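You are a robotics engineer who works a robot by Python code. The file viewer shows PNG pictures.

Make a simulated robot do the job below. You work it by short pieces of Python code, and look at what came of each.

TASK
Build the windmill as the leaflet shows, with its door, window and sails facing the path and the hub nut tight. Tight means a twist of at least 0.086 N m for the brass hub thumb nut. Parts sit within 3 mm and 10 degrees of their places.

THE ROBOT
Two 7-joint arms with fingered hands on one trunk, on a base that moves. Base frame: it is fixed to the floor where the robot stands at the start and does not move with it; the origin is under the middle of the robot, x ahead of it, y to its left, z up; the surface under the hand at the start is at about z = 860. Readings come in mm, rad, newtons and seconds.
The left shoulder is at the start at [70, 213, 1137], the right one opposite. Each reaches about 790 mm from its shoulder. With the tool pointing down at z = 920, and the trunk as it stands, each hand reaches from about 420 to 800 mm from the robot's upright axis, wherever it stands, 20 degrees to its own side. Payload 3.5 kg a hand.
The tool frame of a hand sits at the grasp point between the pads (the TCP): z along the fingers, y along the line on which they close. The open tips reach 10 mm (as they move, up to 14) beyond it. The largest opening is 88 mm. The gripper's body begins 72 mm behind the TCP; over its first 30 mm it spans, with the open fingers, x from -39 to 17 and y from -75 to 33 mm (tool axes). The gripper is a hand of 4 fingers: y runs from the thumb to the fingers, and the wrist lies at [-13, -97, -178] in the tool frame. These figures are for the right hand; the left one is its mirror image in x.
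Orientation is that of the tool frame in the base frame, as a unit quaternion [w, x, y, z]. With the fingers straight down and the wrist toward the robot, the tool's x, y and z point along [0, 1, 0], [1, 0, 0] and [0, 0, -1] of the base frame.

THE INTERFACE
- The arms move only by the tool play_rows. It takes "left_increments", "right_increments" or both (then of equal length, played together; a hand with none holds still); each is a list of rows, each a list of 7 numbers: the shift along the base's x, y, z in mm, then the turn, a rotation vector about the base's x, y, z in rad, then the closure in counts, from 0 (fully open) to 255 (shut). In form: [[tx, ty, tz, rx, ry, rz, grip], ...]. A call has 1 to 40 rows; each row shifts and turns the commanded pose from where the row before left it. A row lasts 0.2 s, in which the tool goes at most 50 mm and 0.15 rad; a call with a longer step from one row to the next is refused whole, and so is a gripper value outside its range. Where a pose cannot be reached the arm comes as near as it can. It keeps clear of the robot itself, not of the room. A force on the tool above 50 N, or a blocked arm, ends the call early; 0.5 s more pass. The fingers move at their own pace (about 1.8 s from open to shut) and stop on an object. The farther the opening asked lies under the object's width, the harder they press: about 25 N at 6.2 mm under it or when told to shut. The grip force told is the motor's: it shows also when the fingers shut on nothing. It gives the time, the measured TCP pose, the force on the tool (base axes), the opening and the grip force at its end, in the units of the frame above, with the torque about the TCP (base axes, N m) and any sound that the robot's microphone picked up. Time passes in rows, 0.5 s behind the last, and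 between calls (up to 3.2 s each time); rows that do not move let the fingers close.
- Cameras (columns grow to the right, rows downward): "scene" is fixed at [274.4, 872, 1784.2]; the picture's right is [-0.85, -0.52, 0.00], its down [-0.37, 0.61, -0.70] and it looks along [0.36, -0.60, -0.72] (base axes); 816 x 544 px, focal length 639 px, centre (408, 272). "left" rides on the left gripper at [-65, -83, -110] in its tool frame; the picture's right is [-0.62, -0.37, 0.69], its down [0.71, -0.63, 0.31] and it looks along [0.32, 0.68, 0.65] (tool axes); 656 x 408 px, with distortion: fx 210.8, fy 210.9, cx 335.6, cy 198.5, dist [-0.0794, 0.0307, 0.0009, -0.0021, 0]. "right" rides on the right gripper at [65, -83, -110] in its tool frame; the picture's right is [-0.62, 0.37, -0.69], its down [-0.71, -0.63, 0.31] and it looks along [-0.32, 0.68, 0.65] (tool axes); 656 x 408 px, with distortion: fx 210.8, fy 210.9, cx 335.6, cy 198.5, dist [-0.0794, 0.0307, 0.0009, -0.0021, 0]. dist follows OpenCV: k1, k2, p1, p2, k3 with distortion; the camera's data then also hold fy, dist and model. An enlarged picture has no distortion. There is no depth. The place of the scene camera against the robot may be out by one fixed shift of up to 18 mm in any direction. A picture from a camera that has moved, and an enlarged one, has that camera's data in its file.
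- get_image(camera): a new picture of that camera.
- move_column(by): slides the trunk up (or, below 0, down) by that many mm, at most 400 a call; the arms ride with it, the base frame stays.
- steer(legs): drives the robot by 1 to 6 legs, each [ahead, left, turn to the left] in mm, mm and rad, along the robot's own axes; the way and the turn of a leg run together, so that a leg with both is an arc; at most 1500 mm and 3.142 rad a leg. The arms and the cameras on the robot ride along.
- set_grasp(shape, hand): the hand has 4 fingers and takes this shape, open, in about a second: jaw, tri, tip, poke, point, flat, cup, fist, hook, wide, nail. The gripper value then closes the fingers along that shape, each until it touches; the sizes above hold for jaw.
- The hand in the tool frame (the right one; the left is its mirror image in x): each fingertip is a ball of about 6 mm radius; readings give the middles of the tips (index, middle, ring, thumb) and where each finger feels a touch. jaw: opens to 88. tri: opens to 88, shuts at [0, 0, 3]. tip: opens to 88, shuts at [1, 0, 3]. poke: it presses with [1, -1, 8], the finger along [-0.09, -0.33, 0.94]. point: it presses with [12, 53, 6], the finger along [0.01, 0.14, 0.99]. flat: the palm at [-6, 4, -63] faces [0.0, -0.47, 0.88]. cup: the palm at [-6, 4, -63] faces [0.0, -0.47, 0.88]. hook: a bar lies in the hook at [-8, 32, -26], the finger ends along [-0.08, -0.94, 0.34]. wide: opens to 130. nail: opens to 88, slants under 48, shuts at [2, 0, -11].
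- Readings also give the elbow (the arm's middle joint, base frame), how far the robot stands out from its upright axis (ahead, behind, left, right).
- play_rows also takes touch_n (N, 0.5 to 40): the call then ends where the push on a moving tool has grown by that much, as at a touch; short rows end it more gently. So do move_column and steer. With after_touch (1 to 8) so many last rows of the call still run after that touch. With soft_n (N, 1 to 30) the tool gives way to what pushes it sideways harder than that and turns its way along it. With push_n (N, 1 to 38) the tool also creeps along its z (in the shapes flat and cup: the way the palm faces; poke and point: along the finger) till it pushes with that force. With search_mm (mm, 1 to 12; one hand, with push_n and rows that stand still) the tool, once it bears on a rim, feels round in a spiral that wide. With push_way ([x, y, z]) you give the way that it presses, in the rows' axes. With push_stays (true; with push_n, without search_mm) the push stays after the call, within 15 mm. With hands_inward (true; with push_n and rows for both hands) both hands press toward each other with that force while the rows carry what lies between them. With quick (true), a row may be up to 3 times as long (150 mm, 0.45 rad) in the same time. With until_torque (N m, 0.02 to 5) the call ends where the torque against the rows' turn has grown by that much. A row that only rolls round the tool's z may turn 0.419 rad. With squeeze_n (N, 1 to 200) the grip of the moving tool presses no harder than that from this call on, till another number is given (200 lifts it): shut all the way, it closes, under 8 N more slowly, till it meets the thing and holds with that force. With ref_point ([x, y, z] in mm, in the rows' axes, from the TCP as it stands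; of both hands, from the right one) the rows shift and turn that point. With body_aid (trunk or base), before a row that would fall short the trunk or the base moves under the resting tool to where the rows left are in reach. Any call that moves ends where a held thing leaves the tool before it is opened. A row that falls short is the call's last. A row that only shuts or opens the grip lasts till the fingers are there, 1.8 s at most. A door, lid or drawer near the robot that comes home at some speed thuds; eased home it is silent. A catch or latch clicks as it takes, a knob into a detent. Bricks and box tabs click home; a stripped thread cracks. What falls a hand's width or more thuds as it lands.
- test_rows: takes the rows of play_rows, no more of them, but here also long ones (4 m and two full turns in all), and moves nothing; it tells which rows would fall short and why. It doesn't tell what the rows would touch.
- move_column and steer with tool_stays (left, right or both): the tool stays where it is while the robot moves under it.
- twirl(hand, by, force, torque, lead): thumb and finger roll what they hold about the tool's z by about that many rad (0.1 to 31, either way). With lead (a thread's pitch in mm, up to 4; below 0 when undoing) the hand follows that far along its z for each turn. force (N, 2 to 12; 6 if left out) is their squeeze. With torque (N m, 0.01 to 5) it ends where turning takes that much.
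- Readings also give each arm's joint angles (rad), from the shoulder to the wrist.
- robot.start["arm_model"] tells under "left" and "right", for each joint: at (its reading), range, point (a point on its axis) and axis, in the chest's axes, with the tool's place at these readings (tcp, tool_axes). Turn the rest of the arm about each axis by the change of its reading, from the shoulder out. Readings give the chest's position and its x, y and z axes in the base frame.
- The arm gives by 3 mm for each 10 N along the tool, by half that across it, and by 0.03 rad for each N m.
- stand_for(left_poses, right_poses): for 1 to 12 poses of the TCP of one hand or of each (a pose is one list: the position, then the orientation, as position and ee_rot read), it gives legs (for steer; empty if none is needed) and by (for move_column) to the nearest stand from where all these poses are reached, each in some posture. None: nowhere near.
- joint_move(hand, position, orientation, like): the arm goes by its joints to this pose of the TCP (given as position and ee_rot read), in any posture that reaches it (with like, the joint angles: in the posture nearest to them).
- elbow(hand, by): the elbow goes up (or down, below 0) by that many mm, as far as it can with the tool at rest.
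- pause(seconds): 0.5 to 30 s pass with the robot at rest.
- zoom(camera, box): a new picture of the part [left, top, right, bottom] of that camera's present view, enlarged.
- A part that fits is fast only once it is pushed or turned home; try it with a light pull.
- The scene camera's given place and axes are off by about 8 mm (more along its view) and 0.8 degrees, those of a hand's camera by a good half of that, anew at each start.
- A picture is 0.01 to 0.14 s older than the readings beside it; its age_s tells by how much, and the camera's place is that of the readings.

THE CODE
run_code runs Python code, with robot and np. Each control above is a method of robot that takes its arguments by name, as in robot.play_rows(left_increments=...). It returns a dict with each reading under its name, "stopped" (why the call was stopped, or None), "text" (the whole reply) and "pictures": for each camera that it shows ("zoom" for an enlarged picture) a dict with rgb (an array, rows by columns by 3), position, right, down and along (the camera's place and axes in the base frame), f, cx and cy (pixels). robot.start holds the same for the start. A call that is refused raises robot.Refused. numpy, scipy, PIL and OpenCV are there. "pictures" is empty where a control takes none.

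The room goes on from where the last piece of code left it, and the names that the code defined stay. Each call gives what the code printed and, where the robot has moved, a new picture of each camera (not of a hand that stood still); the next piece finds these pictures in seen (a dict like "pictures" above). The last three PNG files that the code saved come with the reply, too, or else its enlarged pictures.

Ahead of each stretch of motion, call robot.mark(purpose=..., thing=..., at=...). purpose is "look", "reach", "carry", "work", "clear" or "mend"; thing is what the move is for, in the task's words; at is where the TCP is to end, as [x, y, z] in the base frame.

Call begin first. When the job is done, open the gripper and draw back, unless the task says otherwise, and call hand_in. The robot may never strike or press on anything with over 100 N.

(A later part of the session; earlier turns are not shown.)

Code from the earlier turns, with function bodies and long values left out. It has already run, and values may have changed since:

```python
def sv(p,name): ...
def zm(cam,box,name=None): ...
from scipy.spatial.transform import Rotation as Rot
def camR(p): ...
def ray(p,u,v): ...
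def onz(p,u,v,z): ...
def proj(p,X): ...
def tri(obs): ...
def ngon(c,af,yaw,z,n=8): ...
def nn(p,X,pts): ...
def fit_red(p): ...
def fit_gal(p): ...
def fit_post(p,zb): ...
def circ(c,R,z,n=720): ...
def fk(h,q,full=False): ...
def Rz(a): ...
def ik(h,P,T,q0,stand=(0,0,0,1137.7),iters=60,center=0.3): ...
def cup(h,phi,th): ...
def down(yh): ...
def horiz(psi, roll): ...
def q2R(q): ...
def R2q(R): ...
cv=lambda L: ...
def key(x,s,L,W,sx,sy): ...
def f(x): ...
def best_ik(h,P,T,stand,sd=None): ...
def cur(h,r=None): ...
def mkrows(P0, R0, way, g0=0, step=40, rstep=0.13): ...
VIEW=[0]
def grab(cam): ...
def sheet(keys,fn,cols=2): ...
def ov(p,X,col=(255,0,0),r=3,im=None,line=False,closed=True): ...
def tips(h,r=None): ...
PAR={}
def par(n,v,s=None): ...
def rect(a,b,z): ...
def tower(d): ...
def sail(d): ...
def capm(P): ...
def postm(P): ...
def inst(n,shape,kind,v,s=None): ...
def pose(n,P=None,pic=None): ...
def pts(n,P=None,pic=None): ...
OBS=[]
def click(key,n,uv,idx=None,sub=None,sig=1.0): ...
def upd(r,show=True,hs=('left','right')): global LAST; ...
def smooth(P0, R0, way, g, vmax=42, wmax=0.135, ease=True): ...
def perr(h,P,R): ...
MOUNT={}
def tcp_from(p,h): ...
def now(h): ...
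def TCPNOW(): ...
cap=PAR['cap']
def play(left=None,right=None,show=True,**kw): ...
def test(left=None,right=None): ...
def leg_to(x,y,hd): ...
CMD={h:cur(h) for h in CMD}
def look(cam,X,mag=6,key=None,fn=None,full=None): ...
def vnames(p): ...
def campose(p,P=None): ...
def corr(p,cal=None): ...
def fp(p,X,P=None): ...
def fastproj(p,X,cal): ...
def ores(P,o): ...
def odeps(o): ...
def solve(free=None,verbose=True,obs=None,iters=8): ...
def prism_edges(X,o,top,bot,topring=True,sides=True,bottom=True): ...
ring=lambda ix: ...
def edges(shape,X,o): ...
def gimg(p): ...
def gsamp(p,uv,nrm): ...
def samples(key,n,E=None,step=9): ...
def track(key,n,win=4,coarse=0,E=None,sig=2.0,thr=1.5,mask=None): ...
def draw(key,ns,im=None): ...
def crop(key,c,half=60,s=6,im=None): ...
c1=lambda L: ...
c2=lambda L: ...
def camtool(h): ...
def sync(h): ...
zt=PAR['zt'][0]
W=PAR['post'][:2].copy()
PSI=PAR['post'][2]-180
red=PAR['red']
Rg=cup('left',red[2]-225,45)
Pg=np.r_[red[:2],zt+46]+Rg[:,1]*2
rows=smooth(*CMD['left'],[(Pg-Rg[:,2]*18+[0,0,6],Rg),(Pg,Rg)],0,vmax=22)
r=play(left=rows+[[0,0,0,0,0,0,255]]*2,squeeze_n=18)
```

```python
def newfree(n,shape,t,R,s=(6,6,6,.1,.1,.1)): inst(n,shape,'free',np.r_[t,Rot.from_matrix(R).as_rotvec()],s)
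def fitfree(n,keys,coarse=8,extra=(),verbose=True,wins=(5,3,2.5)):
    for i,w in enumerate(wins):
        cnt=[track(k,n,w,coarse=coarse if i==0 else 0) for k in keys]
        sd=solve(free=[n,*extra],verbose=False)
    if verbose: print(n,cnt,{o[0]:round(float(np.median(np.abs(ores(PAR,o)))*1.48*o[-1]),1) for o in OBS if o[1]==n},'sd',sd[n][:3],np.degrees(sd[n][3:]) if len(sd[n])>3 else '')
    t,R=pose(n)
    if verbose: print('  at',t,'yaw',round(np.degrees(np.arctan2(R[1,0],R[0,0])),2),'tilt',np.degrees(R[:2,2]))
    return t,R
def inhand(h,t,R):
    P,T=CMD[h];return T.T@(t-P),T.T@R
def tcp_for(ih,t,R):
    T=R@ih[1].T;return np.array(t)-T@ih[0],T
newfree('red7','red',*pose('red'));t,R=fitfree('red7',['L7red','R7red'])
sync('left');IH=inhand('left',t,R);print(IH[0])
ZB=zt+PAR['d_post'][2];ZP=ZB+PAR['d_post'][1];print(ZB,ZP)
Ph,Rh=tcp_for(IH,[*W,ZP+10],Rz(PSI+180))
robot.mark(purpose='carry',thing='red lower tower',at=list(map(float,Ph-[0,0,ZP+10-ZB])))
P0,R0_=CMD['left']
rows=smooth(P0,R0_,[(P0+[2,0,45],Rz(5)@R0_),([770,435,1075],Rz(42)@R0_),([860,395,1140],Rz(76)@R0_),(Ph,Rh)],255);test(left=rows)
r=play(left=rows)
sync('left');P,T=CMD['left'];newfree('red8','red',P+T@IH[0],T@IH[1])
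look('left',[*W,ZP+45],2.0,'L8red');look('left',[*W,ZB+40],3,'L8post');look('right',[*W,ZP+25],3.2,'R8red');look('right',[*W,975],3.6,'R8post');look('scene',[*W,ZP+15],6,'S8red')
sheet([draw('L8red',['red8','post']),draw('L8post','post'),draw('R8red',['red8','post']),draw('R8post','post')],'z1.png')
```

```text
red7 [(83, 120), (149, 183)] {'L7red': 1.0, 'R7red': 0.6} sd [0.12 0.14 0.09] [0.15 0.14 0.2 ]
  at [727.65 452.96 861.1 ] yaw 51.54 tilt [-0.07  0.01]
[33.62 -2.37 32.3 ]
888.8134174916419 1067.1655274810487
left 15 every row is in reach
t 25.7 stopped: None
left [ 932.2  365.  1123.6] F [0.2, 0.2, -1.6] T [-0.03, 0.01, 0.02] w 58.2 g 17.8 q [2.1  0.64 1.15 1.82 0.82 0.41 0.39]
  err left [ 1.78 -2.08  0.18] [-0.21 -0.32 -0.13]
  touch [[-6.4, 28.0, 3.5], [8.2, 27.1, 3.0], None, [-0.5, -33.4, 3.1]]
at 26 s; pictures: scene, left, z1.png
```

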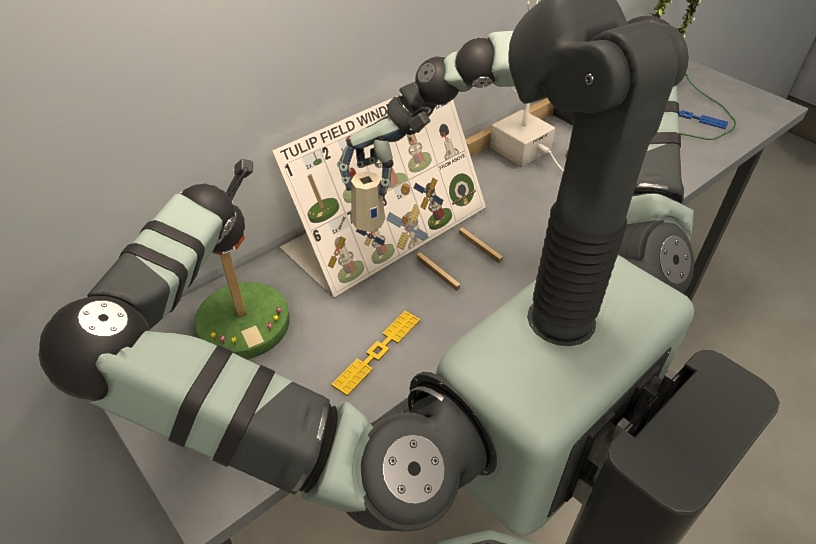

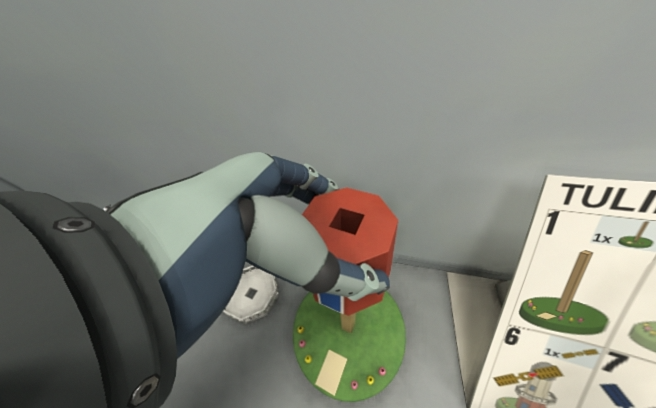

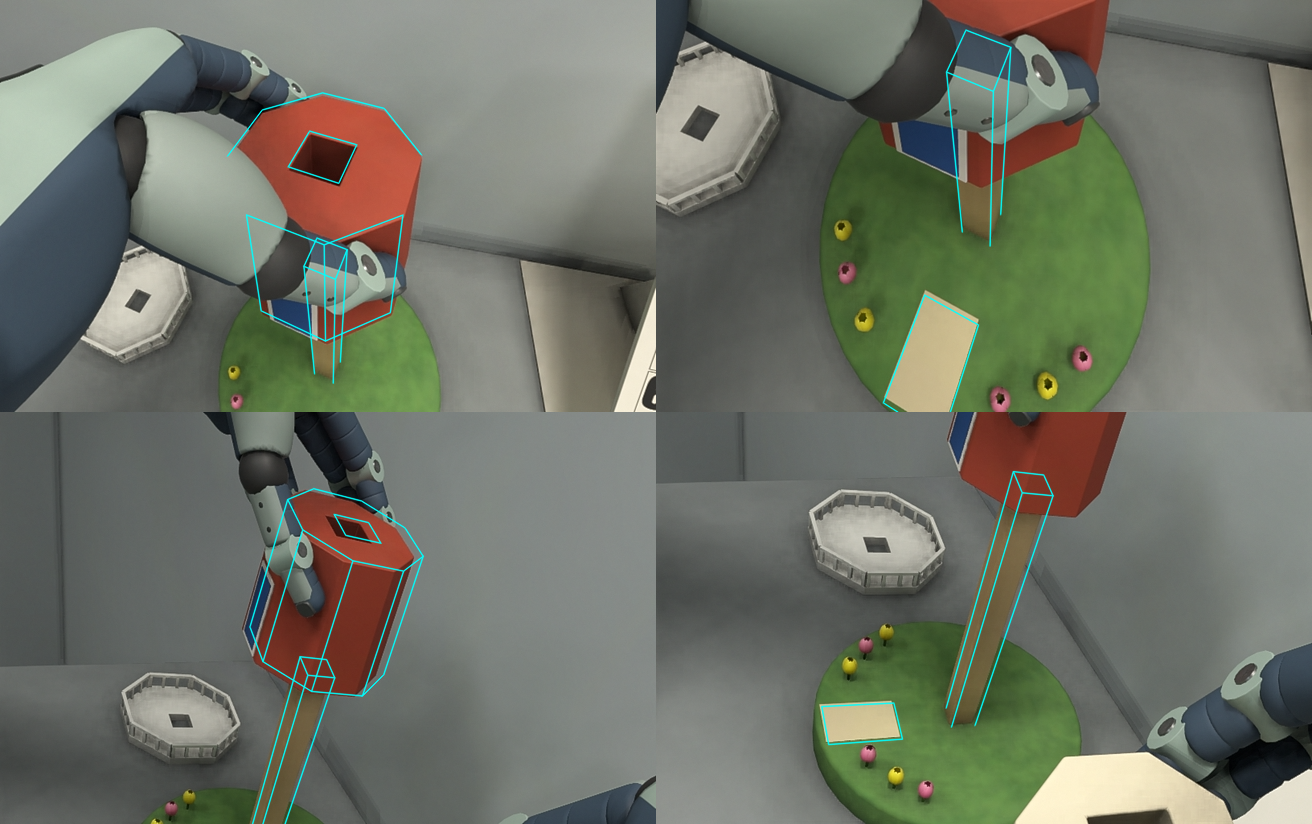

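```python
track('L8post','post',3,coarse=5,E=ring([8,9,10,11]));track('R8post','post',3,coarse=4,mask=lambda m:m[:,1]>115);track('L8post','gal',3,coarse=5);track('R8post','gal',3,coarse=4)
def vv(): return [n for n in PAR if n.startswith('v_') and n.endswith(('left%d'%VIEW[0],'right%d'%VIEW[0]))]
solve(free=vv(),verbose=False)
t,R=fitfree('red8',['L8red','R8red'],coarse=10,extra=vv())
track('L8post','post',3,mask=lambda m:m[:,1]>195)
solve(verbose=['post','zt','st1']+vv());t,R=fitfree('red8',['L8red','R8red'],coarse=0,extra=vv(),wins=(2.5,))
W=PAR['post'][:2].copy();PSI=PAR['post'][2]-180;zt=PAR['zt'][0];ZB=zt+PAR['d_post'][2];ZP=ZB+PAR['d_post'][1];print('offset',t-[*W,ZP],PSI+180)
sheet([draw('L8red',['red8','post']),draw('R8red',['red8','post']),draw('S8red',['red8','post'])],'z1.png')
```

```text
red8 [(75, 105), (109, 133)] {'L8red': 0.5, 'R8red': 0.6} sd [0.31 0.29 0.31] [0.29 0.34 0.35]
  at [ 926.91  364.22 1075.49] yaw 150.68 tilt [ 0.65 -0.24]
{'R0bar:bar1': 1.1, 'S0bar:bar2': 1.2, 'S0lh:tip2': 1.5, 'L6cap:cap': 1.2}
scene [-2.35  2.55  5.84] [0.49 0.61 0.14] +- [1.15 0.91 1.36] [0.04 0.05 0.05]
left [-3.66  5.39  4.49] [ 0.18 -0.02 -0.12] +- [0.45 0.55 0.49] [0.07 0.07 0.07]
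right [-2.87  4.23  1.99] [ 0.28 -0.25 -0.28] +- [0.54 0.55 0.59] [0.06 0.07 0.07]
zt [860.55] +- [0.7]
post [932.45 363.46 150.37] +- [0.68 0.74 0.12]
st1 [-0.81  0.99  0.03] +- [0.61 0.67 0.07]
v_left11 [-0.12  0.48 -0.    0.    0.    0.  ] +- [0.45 0.43 0.41 0.   0.   0.  ]
v_right11 [ 0.57  0.27 -0.3  -0.    0.    0.  ] +- [0.4  0.41 0.44 0.   0.   0.  ]
red8 [(76, 105), (110, 133)] {'L8red': 0.4, 'R8red': 0.4} sd [0.3  0.29 0.31] [0.29 0.34 0.35]
  at [ 927.55  364.73 1075.43] yaw 150.69 tilt [ 0.55 -0.19]
offset [-4.9   1.27  8.3 ] 150.3749004267803
at 26 s; pictures: z1.png
```

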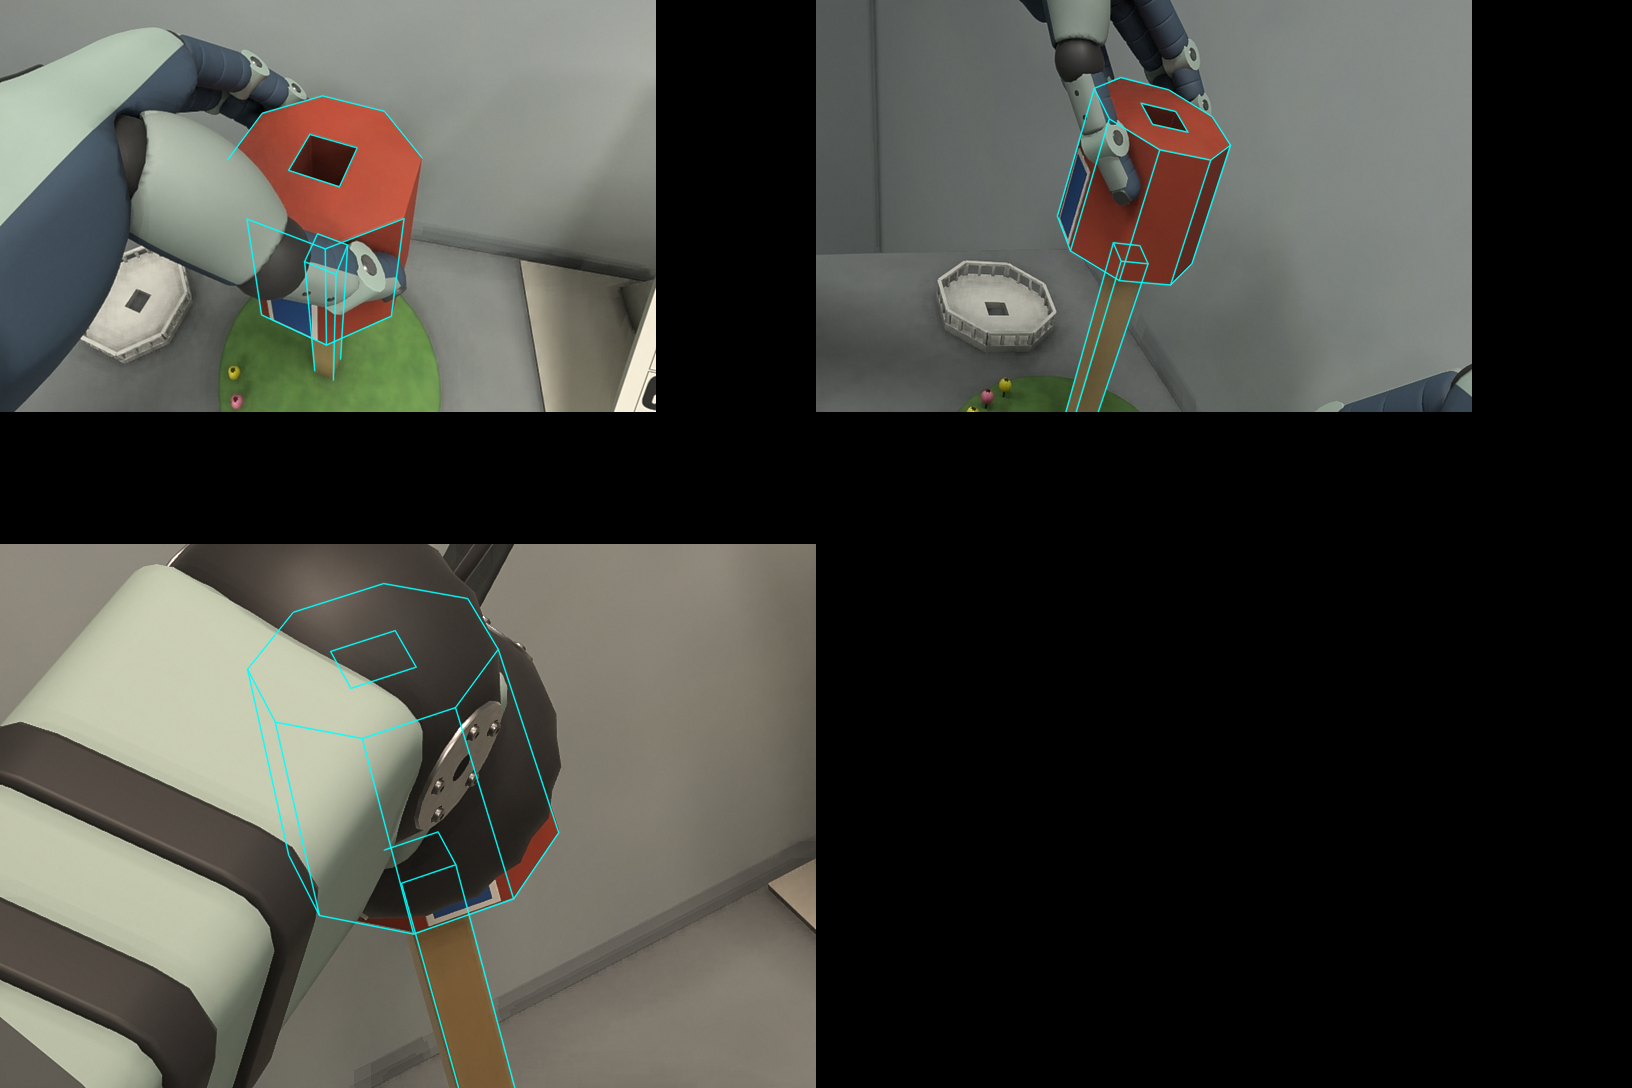

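```python
def rel_rows(h,t,R,t1,R1,n,g=255):
    # rows that take the held part from (t,R) to (t1,R1)
    P,T=CMD[h];dR=R1@R.T;P1=np.array(t1)+dR@(P-t)
    return mkrows(P,T,[(P1,dR@T,g,n)]),dR
rows,dR=rel_rows('left',t,R,[*W,ZP+3],Rz(PSI+180),2);print(np.array(rows))
r=play(left=rows+[[0,0,0,0,0,0,255]])
newfree('red9','red',np.r_[W,ZP+3],Rz(PSI+180))
def views(tag,X,cams,post=True):
    keys=[]
    for c,m in cams.items():
        k=c[0].upper()+tag;look(c,X,m,k);keys.append(k)
    return keys
ks=views('9red',[*W,ZP+35],{'left':2.0,'right':3.4,'scene':6})
look('left',[*W,ZB+40],3,'L9post');look('right',[*W,975],3.6,'R9post')
track('L9post','post',3,coarse=5,E=ring([8,9,10,11]));track('R9post','post',3,coarse=4,mask=lambda m:m[:,1]>125);track('L9post','gal',3,coarse=5);track('R9post','gal',3,coarse=4)
solve(free=vv(),verbose=False)
t,R=fitfree('red9',ks[:2],coarse=8,extra=vv());print('offset',t-[*W,ZP])
sheet([draw(k,['red9','post']) for k in ks[:2]],'z1.png')
```

```text
[[  2.22  -0.57  -2.63  -0.    -0.    -0.   255.  ]
 [  2.22  -0.57  -2.63  -0.    -0.    -0.   255.  ]]
t 27.1 stopped: None
left [ 936.   363.2 1117.9] F [0.0, 0.9, -0.1] T [0.03, 0.01, 0.02] w 58.2 g 18.1 q [2.09 0.64 1.14 1.81 0.79 0.43 0.37]
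  err left [ 0.8  -0.85  0.34] [-0.03 -0.08 -0.32]
  touch [[-6.9, 27.8, 3.7], [8.1, 28.1, 2.8], None, [-0.3, -33.2, 3.2]]
red9 [(76, 105), (116, 135)] {'L9red': 0.3, 'R9red': 0.5} sd [0.3  0.29 0.31] [0.28 0.33 0.34]
  at [ 932.61  363.15 1069.52] yaw 150.66 tilt [-0.2   0.01]
offset [ 0.16 -0.31  2.39]
at 27 s; pictures: scene, left, z1.png
```

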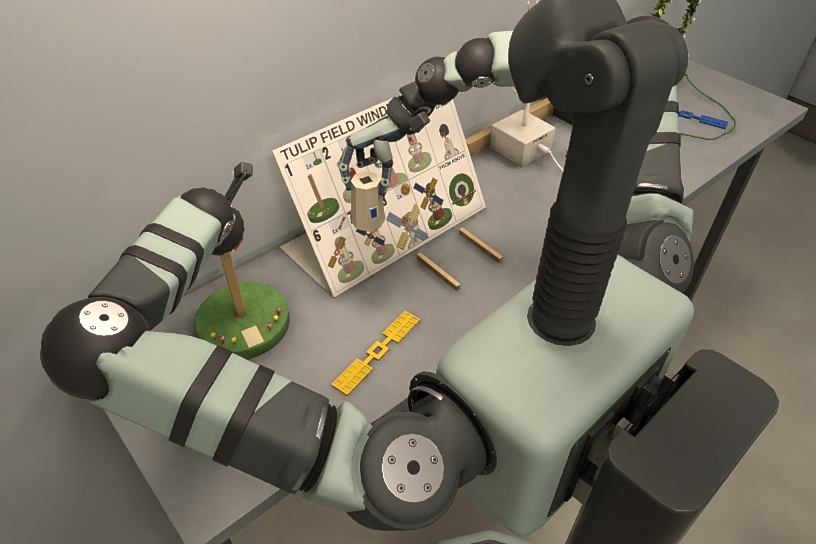

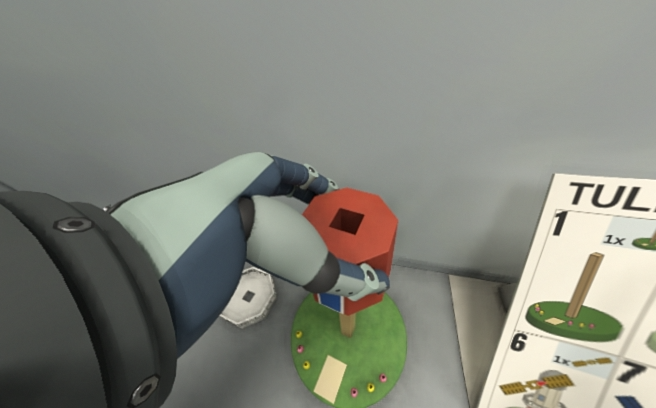

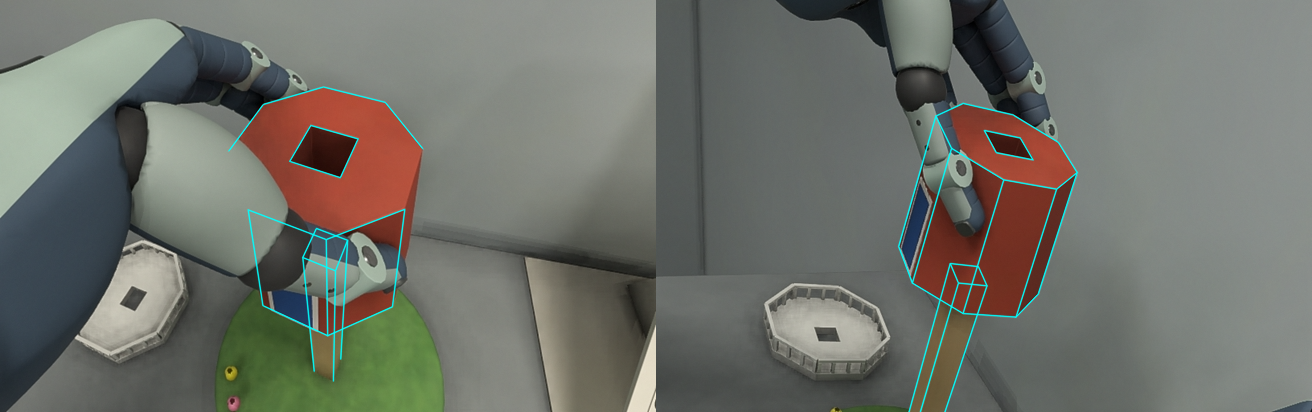

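```python
Pst=CMD['left'][0].copy();Pst_r=cur('left')[0];dz=t[2]-ZB;print(dz)
rows=[[-.1,.15,-2,0,0,0,255]]*2+[[0,0,-3,0,0,0,255]]*2+[[0,0,-5,0,0,0,255]]*int((dz-10)/5)+[[0,0,-2.5,0,0,0,255]]*2
print(len(rows),sum(w[2] for w in rows));test(left=rows)
r=play(left=rows,touch_n=5);print('went',cur('left')[0]-Pst_r)
z=look('right',[*W,ZB+50],3.6,'R10');z=look('left',[*W,ZB+40],2,'L10')
inst('redF','red','free',np.r_[W,ZB,0,0,np.radians(PSI+180)],(6,6,6,.1,.1,.1))
sheet([draw('R10',['redF','post']),draw('L10',['redF','post'])],'z1.png')
```

```text
181.0650703568382
40 -185.0
left 40 every row is in reach
t 35.6 stopped: None
left [936.2 362.8 935.9] F [0.3, 1.6, 1.1] T [0.01, -0.05, 0.03] w 54.0 g 18.1 q [1.72 0.58 0.92 1.71 0.28 0.68 0.12]
  err left [ 0.4  -0.15 -2.66] [-0.05  0.31 -0.23]
  touch [[-6.7, 27.0, 3.5], [7.5, 27.6, 3.8], None, [0.5, -33.7, 1.9]]
went [   0.2   -0.4 -182. ]
at 36 s; pictures: scene, left, z1.png
```

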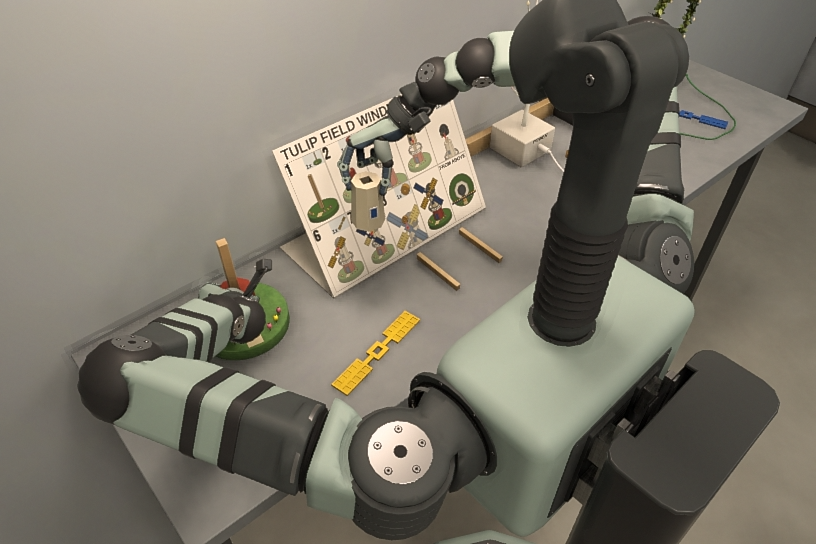

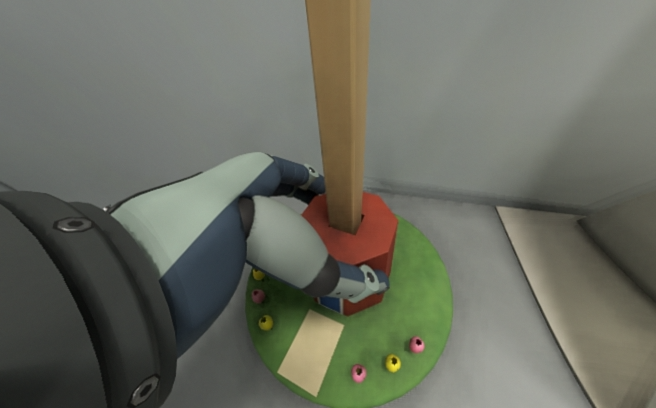

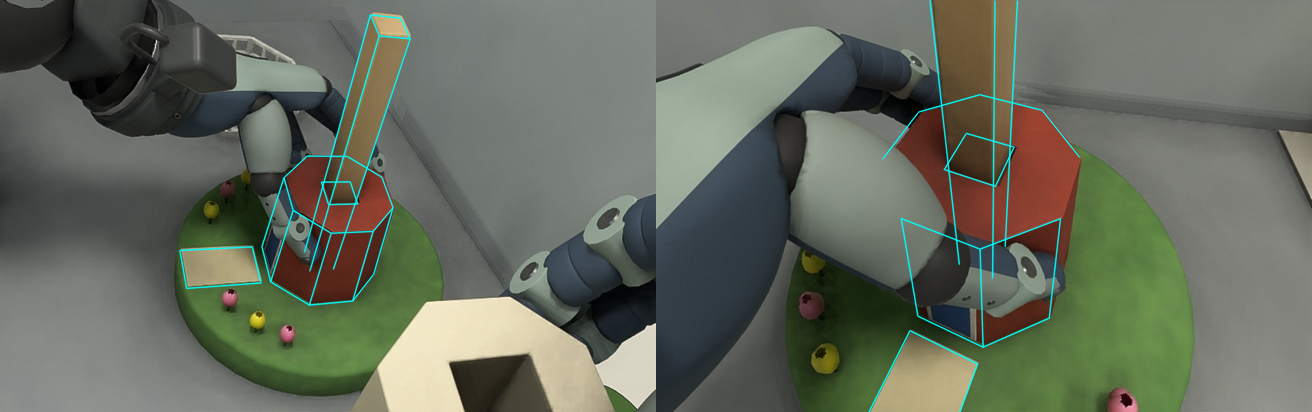

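```python
OBS[:]=[o for o in OBS if o[1] not in('red7',)]
gal=PAR['gal']
Rg=cup('left',gal[2]-90,62);fwd=np.array([np.cos(np.radians(gal[2]-90)),np.sin(np.radians(gal[2]-90)),0])
Rg=Rot.from_rotvec(fwd*np.radians(2.5)).as_matrix()@Rg;print(Rg[:,1])
Pg=np.r_[gal[:2],zt+16.3]+Rg[:,1]*[1,1,0]*1.0
P0,R0_=CMD['left'];P0=P0+[0,0,0]
robot.mark(purpose='clear',thing='red lower tower',at=list(map(float,P0-R0_[:,2]*80)))
rows=[[0,0,0,0,0,0,0]]
r=play(left=rows)
Ppre=Pg+[0,0,55]-fwd*12
robot.mark(purpose='reach',thing='gallery',at=list(map(float,Pg)))
rows=smooth(P0,R0_,[(P0-R0_[:,2]*55,R0_),([950,470,985],Rz(-18)@R0_),(Ppre,Rg)],0,vmax=35);test(left=rows)
r=play(left=rows)
r=upd(robot.set_grasp(shape='wide',hand='left'),hs=['left']);print(r['left_fingertips'])
look('left',[*gal[:2],870],2.3,'L11gal');look('right',[*gal[:2],885],6,'R11gal');look('right',[*W,ZB+70],3.6,'R11')
sheet([draw('L11gal','gal'),draw('R11gal','gal'),draw('R11',['redF','post'])],'z1.png')
```

```text
[ 0.89 -0.45  0.04]
t 37.2 stopped: None
left [936.8 363.2 934.4] F [-0.2, 0.6, 0.9] T [-0.01, 0.01, 0.0] w 88.0 g 0.1 q [1.72 0.58 0.92 1.71 0.28 0.68 0.12]
  err left [-0.2  -0.55 -1.16] [-0.11 -0.02 -0.36]
  touch [None, None, [17.1, -2.0, -28.4], None]
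left 9 every row is in reach
t 40.2 stopped: None
left [1016.1  542.   931.6] F [0.1, 0.4, -0.1] T [0.0, -0.03, 0.02] w 87.7 g 0.0 q [ 1.73  0.73  0.69  1.   -0.03 -0.56 -0.69]
  err left [-1.24 -1.22  0.25] [ 0.17 -0.07 -0.22]
t 41.1 stopped: None
left [1016.2  541.9  931.5] F [0.5, 1.4, 0.6] T [-0.02, 0.01, 0.04] w 127.7 g 0.0 q [ 1.73  0.73  0.69  1.   -0.03 -0.56 -0.69]
[[-4.4, 70.8, -12.7], [8.6, 69.8, -10.2], [23.2, 63.3, -9.0], [-0.4, -71.4, -11.8]]
at 41 s; pictures: scene, left, z1.png
```

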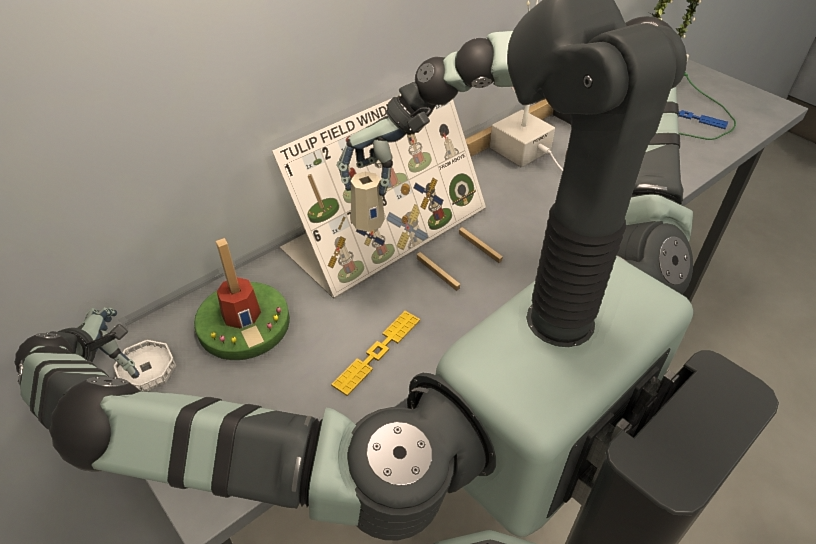

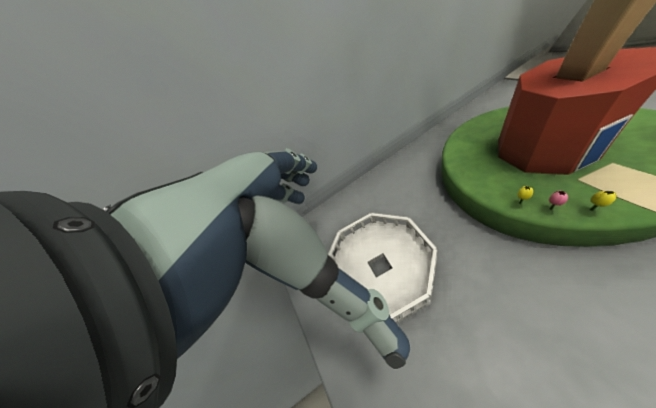

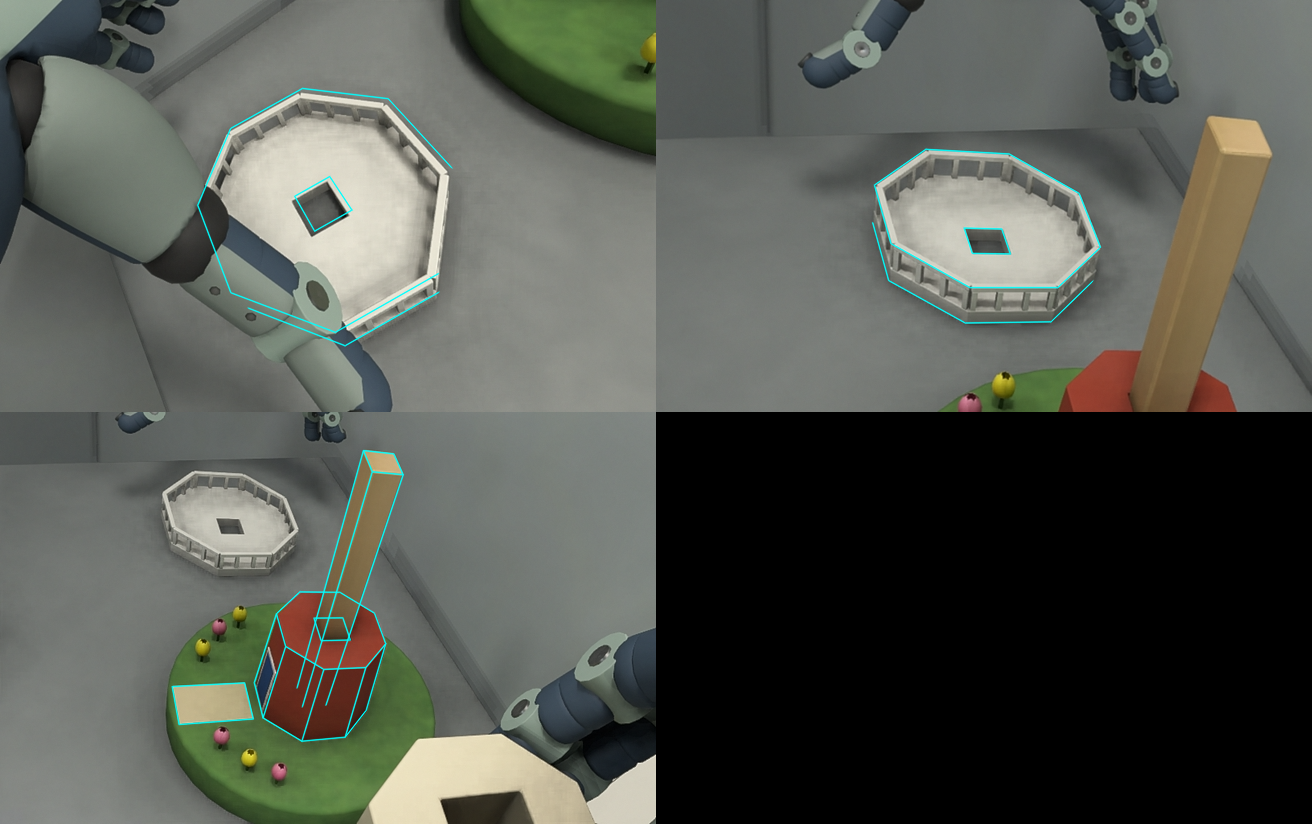

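```python
track('L11gal','gal',3,coarse=8);track('R11gal','gal',3,coarse=3);track('R11','post',3,coarse=2,mask=lambda m:(m[:,1]<185)|(m[:,0]<256))
solve(verbose=['gal','post','zt']+vv())
P,T=cur('left');tp=tips('left');Pc,Tc=now('left');print('reading',P,'from cam',Pc,'cmd',CMD['left'][0])
z=look('right',P,6,'tmpR');z2=look('scene',P,6,'tmpS');z3=look('left',P+T[:,1]*65-T[:,2]*10,6,'tmpL');z4=look('left',tp[3],4,'tmpL2')
def ovball(p,X,rad=6):
    im=np.array(p['rgb']);o,R=campose(p)
    for x in X: im=ov(p,x,r=rad*p['f']/((x-o)@R[:,2]),im=im)
    return im
sheet([ovball(z,tp),ovball(z3,tp),ovball(z4,tp),ovball(z2,tp)],'z1.png')
```

```text
{'S0bar:bar2': 1.2, 'S0lh:tip2': 1.7, 'L6cap:cap': 1.3}
scene [-2.11  2.42  6.15] [0.48 0.6  0.12] +- [1.1  0.89 1.22] [0.04 0.05 0.05]
left [-3.44  4.92  4.66] [ 0.15 -0.03 -0.13] +- [0.41 0.5  0.49] [0.06 0.06 0.06]
right [-2.67  4.21  2.15] [ 0.27 -0.31 -0.31] +- [0.5  0.53 0.58] [0.05 0.06 0.06]
zt [860.53] +- [0.66]
gal [1008.28  530.47  -26.8 ] +- [0.81 0.84 0.12]
post [932.28 363.39 150.38] +- [0.63 0.7  0.12]
v_left16 [ 0.61 -0.78  0.4   0.    0.   -0.  ] +- [0.37 0.37 0.38 0.   0.   0.  ]
v_right16 [ 0.33  0.07 -0.27  0.   -0.    0.  ] +- [0.38 0.4  0.45 0.   0.   0.  ]
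reading [1016.2  541.9  931.5] from cam [1015.24  540.42  932.12] cmd [1014.86  540.78  931.85]
at 41 s; pictures: z1.png
```

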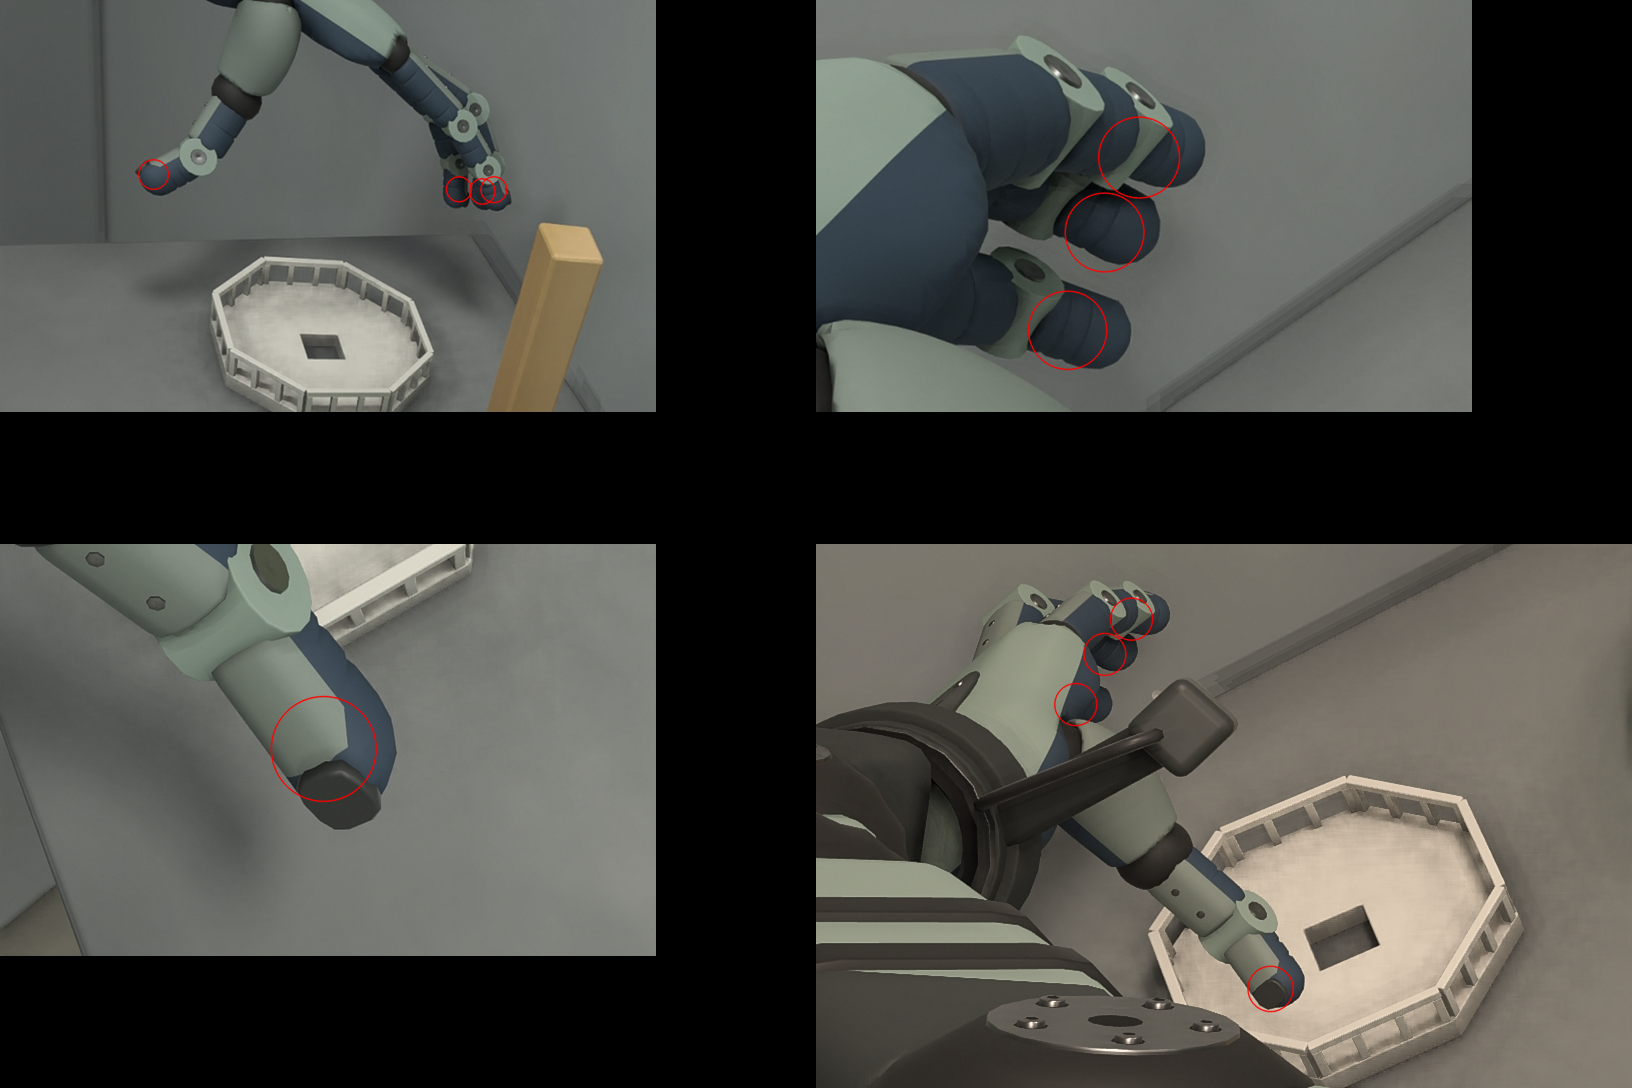

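```python
gal=PAR['gal'];Pg=np.r_[gal[:2],zt+17.8]+Rg[:,1]*[1,1,0]*1.0-fwd*0.5
P0,R0_=CMD['left']
rows=smooth(P0,R0_,[(Pg+[0,0,15],Rg),(Pg,Rg)],0,vmax=22)
r=play(left=rows+[[0,0,0,0,0,0,255]]*2,squeeze_n=10);print(r['left_fingertips'])
look('left',[*gal[:2],872],1.8,'L12gal');look('right',[*gal[:2],885],6,'R12gal')
sheet([draw('L12gal','gal'),draw('R12gal','gal')],'z1.png')
```

```text
t 44.6 stopped: None
left [1012.8  532.8  879.4] F [-0.5, 0.7, 2.9] T [0.05, 0.09, 0.0] w 78.5 g 10.1 q [ 1.56  0.67  0.73  0.89 -0.11 -0.54 -0.69]
  err left [-3.4  -2.34 -1.05] [ 0.08 -0.13 -0.2 ]
  touch [[-5.1, 43.7, 2.3], [9.8, 43.9, -1.6], [22.8, 43.2, 3.8], [-1.8, -47.9, -3.9]]
[[-4.5, 47.9, 3.1], [9.9, 46.7, 3.6], [23.2, 44.0, 0.3], [-0.7, -53.2, -0.2]]
at 45 s; pictures: scene, left, z1.png
```

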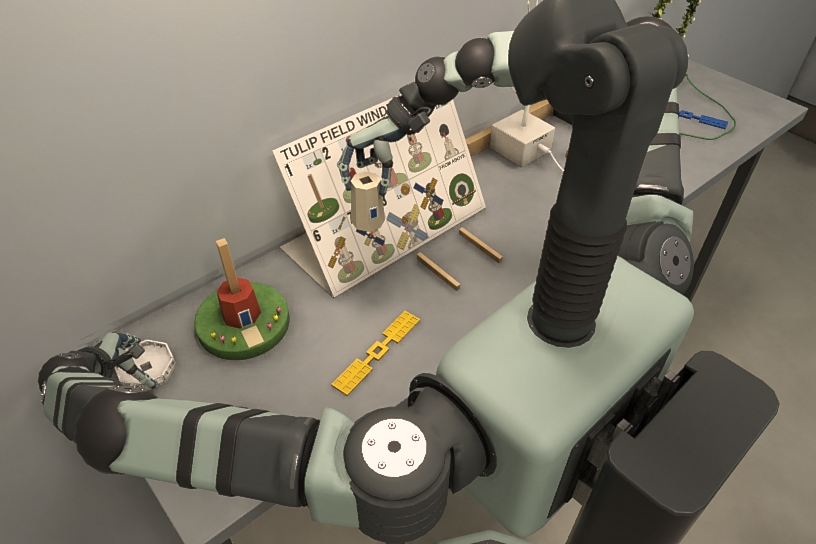

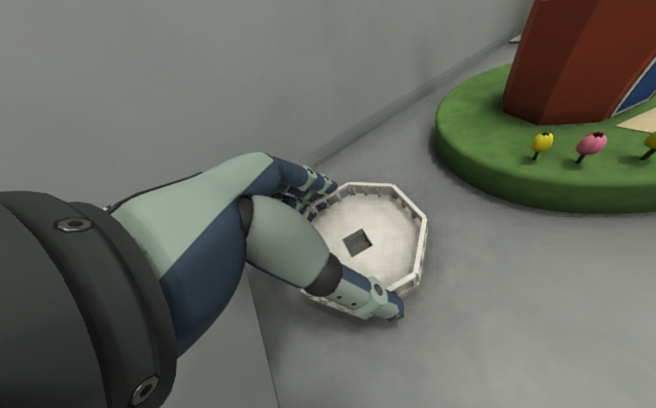

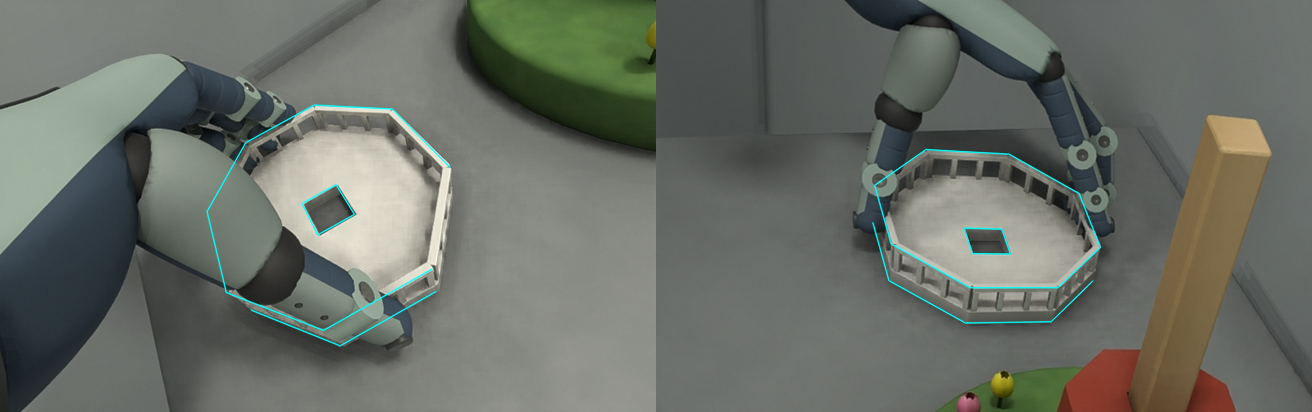

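```python
newfree('gal12','gal',*pose('gal'));t,R=fitfree('gal12',['L12gal','R12gal'],coarse=4)
print(CMD['left'][0],now('left')[0])
IH=inhand('left',t,R);print(IH[0])
W=PAR['post'][:2].copy();PSI=PAR['post'][2]-180
Ph,Rh=tcp_for(IH,[*W,ZP+12],Rz(PSI))
robot.mark(purpose='carry',thing='gallery',at=list(map(float,Ph-[0,0,ZP+12-ZB-64.3])))
P0,R0_=CMD['left']
rows=smooth(P0,R0_,[(P0+[0,0,35],R0_),([990,490,1065],Rz(-1)@R0_),([958,420,1112],Rh),(Ph,Rh)],255,vmax=38);test(left=rows)
r=play(left=rows)
P,T=CMD['left'];newfree('gal13','gal',P+T@IH[0],T@IH[1])
ks=views('13gal',[*W,ZP+15],{'left':1.8,'right':3.4,'scene':5})
look('left',[*W,ZB+40],3,'L13post');look('right',[*W,975],3.6,'R13post')
sheet([draw(k,['gal13','post']) for k in ks]+[draw('R13post',['post','redF'])],'z1.png')
```

```text
gal12 [(71, 102), (101, 104)] {'L12gal': 0.8, 'R12gal': 0.7} sd [0.19 0.12 0.18] [0.25 0.26 0.47]
  at [1007.71  530.22  860.83] yaw -26.4 tilt [ 0.29 -0.41]
[1009.4   530.46  878.35] [1011.11  530.66  879.75]
[ 7.33 -2.16 15.86]
left 11 every row is in reach
t 45.6 stopped: stopped in row 3 (left hand): the held thing left the tool; the commanded pose is now the measured one
left [1014.3  530.4  913.7] F [0.2, -0.2, 0.3] T [-0.01, 0.01, -0.03] w 64.5 g 0.1 q [ 1.68  0.7   0.68  0.98 -0.08 -0.53 -0.67]
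['stopped in row 3 (left hand): the held thing left the tool; the commanded pose is now the measured one']
at 46 s; pictures: scene, left, z1.png
```

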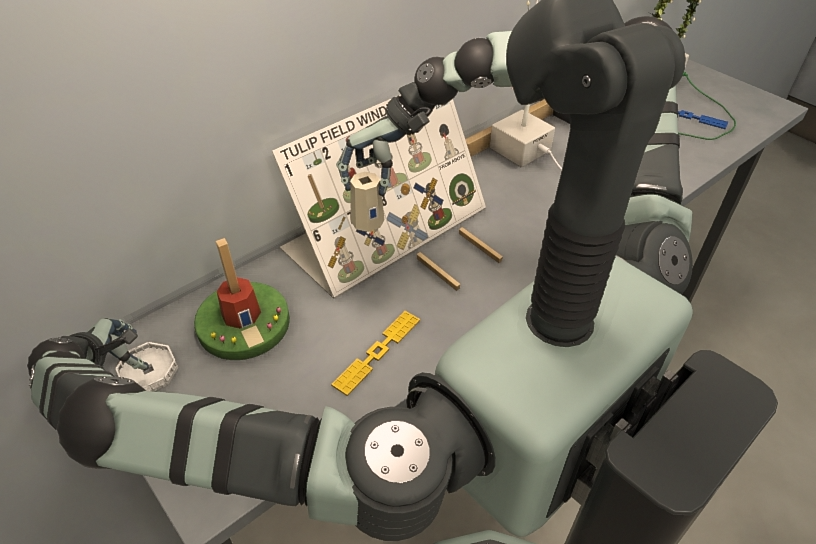

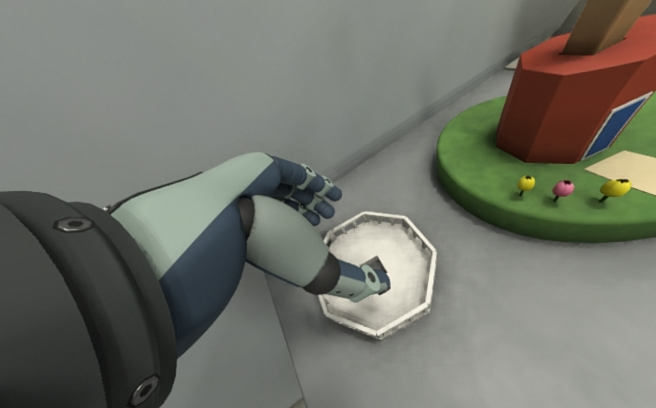

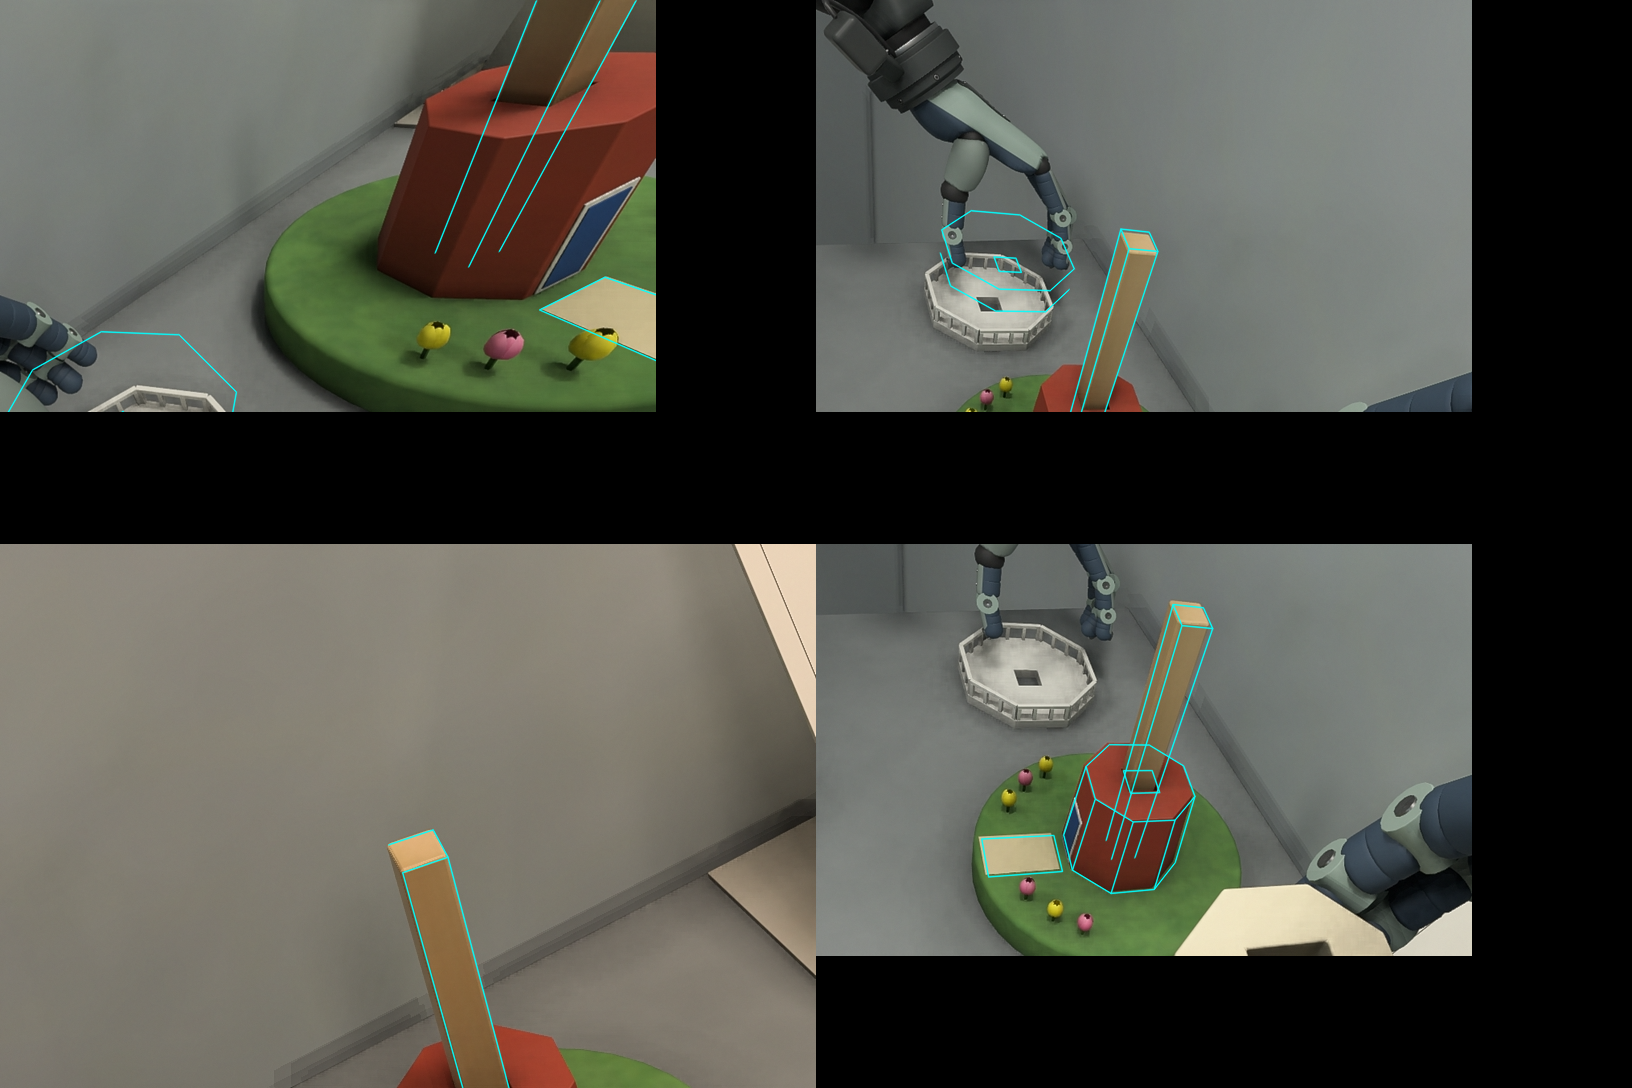

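```python
print(r['left_fingertips'])
inst('galB','gal','table',PAR['gal']+[-8,4,0])
look('left',[*PAR['galB'][:2],872],2.2,'L14gal');look('right',[*PAR['galB'][:2],885],6,'R14gal');look('scene',[*PAR['galB'][:2],875],6,'S14gal')
track('R14gal','galB',5,coarse=20);track('L14gal','galB',5,coarse=20);solve(free=['galB'],verbose=False)
track('R13post','post',3,coarse=3,mask=lambda m:(m[:,1]<215)|(m[:,0]<250))
t,R=fitfree('galB',['L14gal','R14gal','S14gal'],coarse=5,extra=vv())
sheet([draw(k,'galB') for k in ('L14gal','R14gal')],'z1.png')
z=look('right',cur('left')[0]+[0,0,25],6,'tmp','z2.png')
```

```text
[[-5.5, 38.5, 3.7], [8.8, 35.7, 2.8], [23.5, 38.4, -0.5], [-0.3, -38.9, 3.5]]
galB [(71, 95), (95, 105), (91, 164)] {'L14gal': 1.0, 'R14gal': 1.0, 'S14gal': 0.9} sd [0.09 0.12 0.34] 
  at [1000.75  534.44  860.53] yaw -26.4 tilt [ 0. -0.]
at 48 s; pictures: z1.png, z2.png
```

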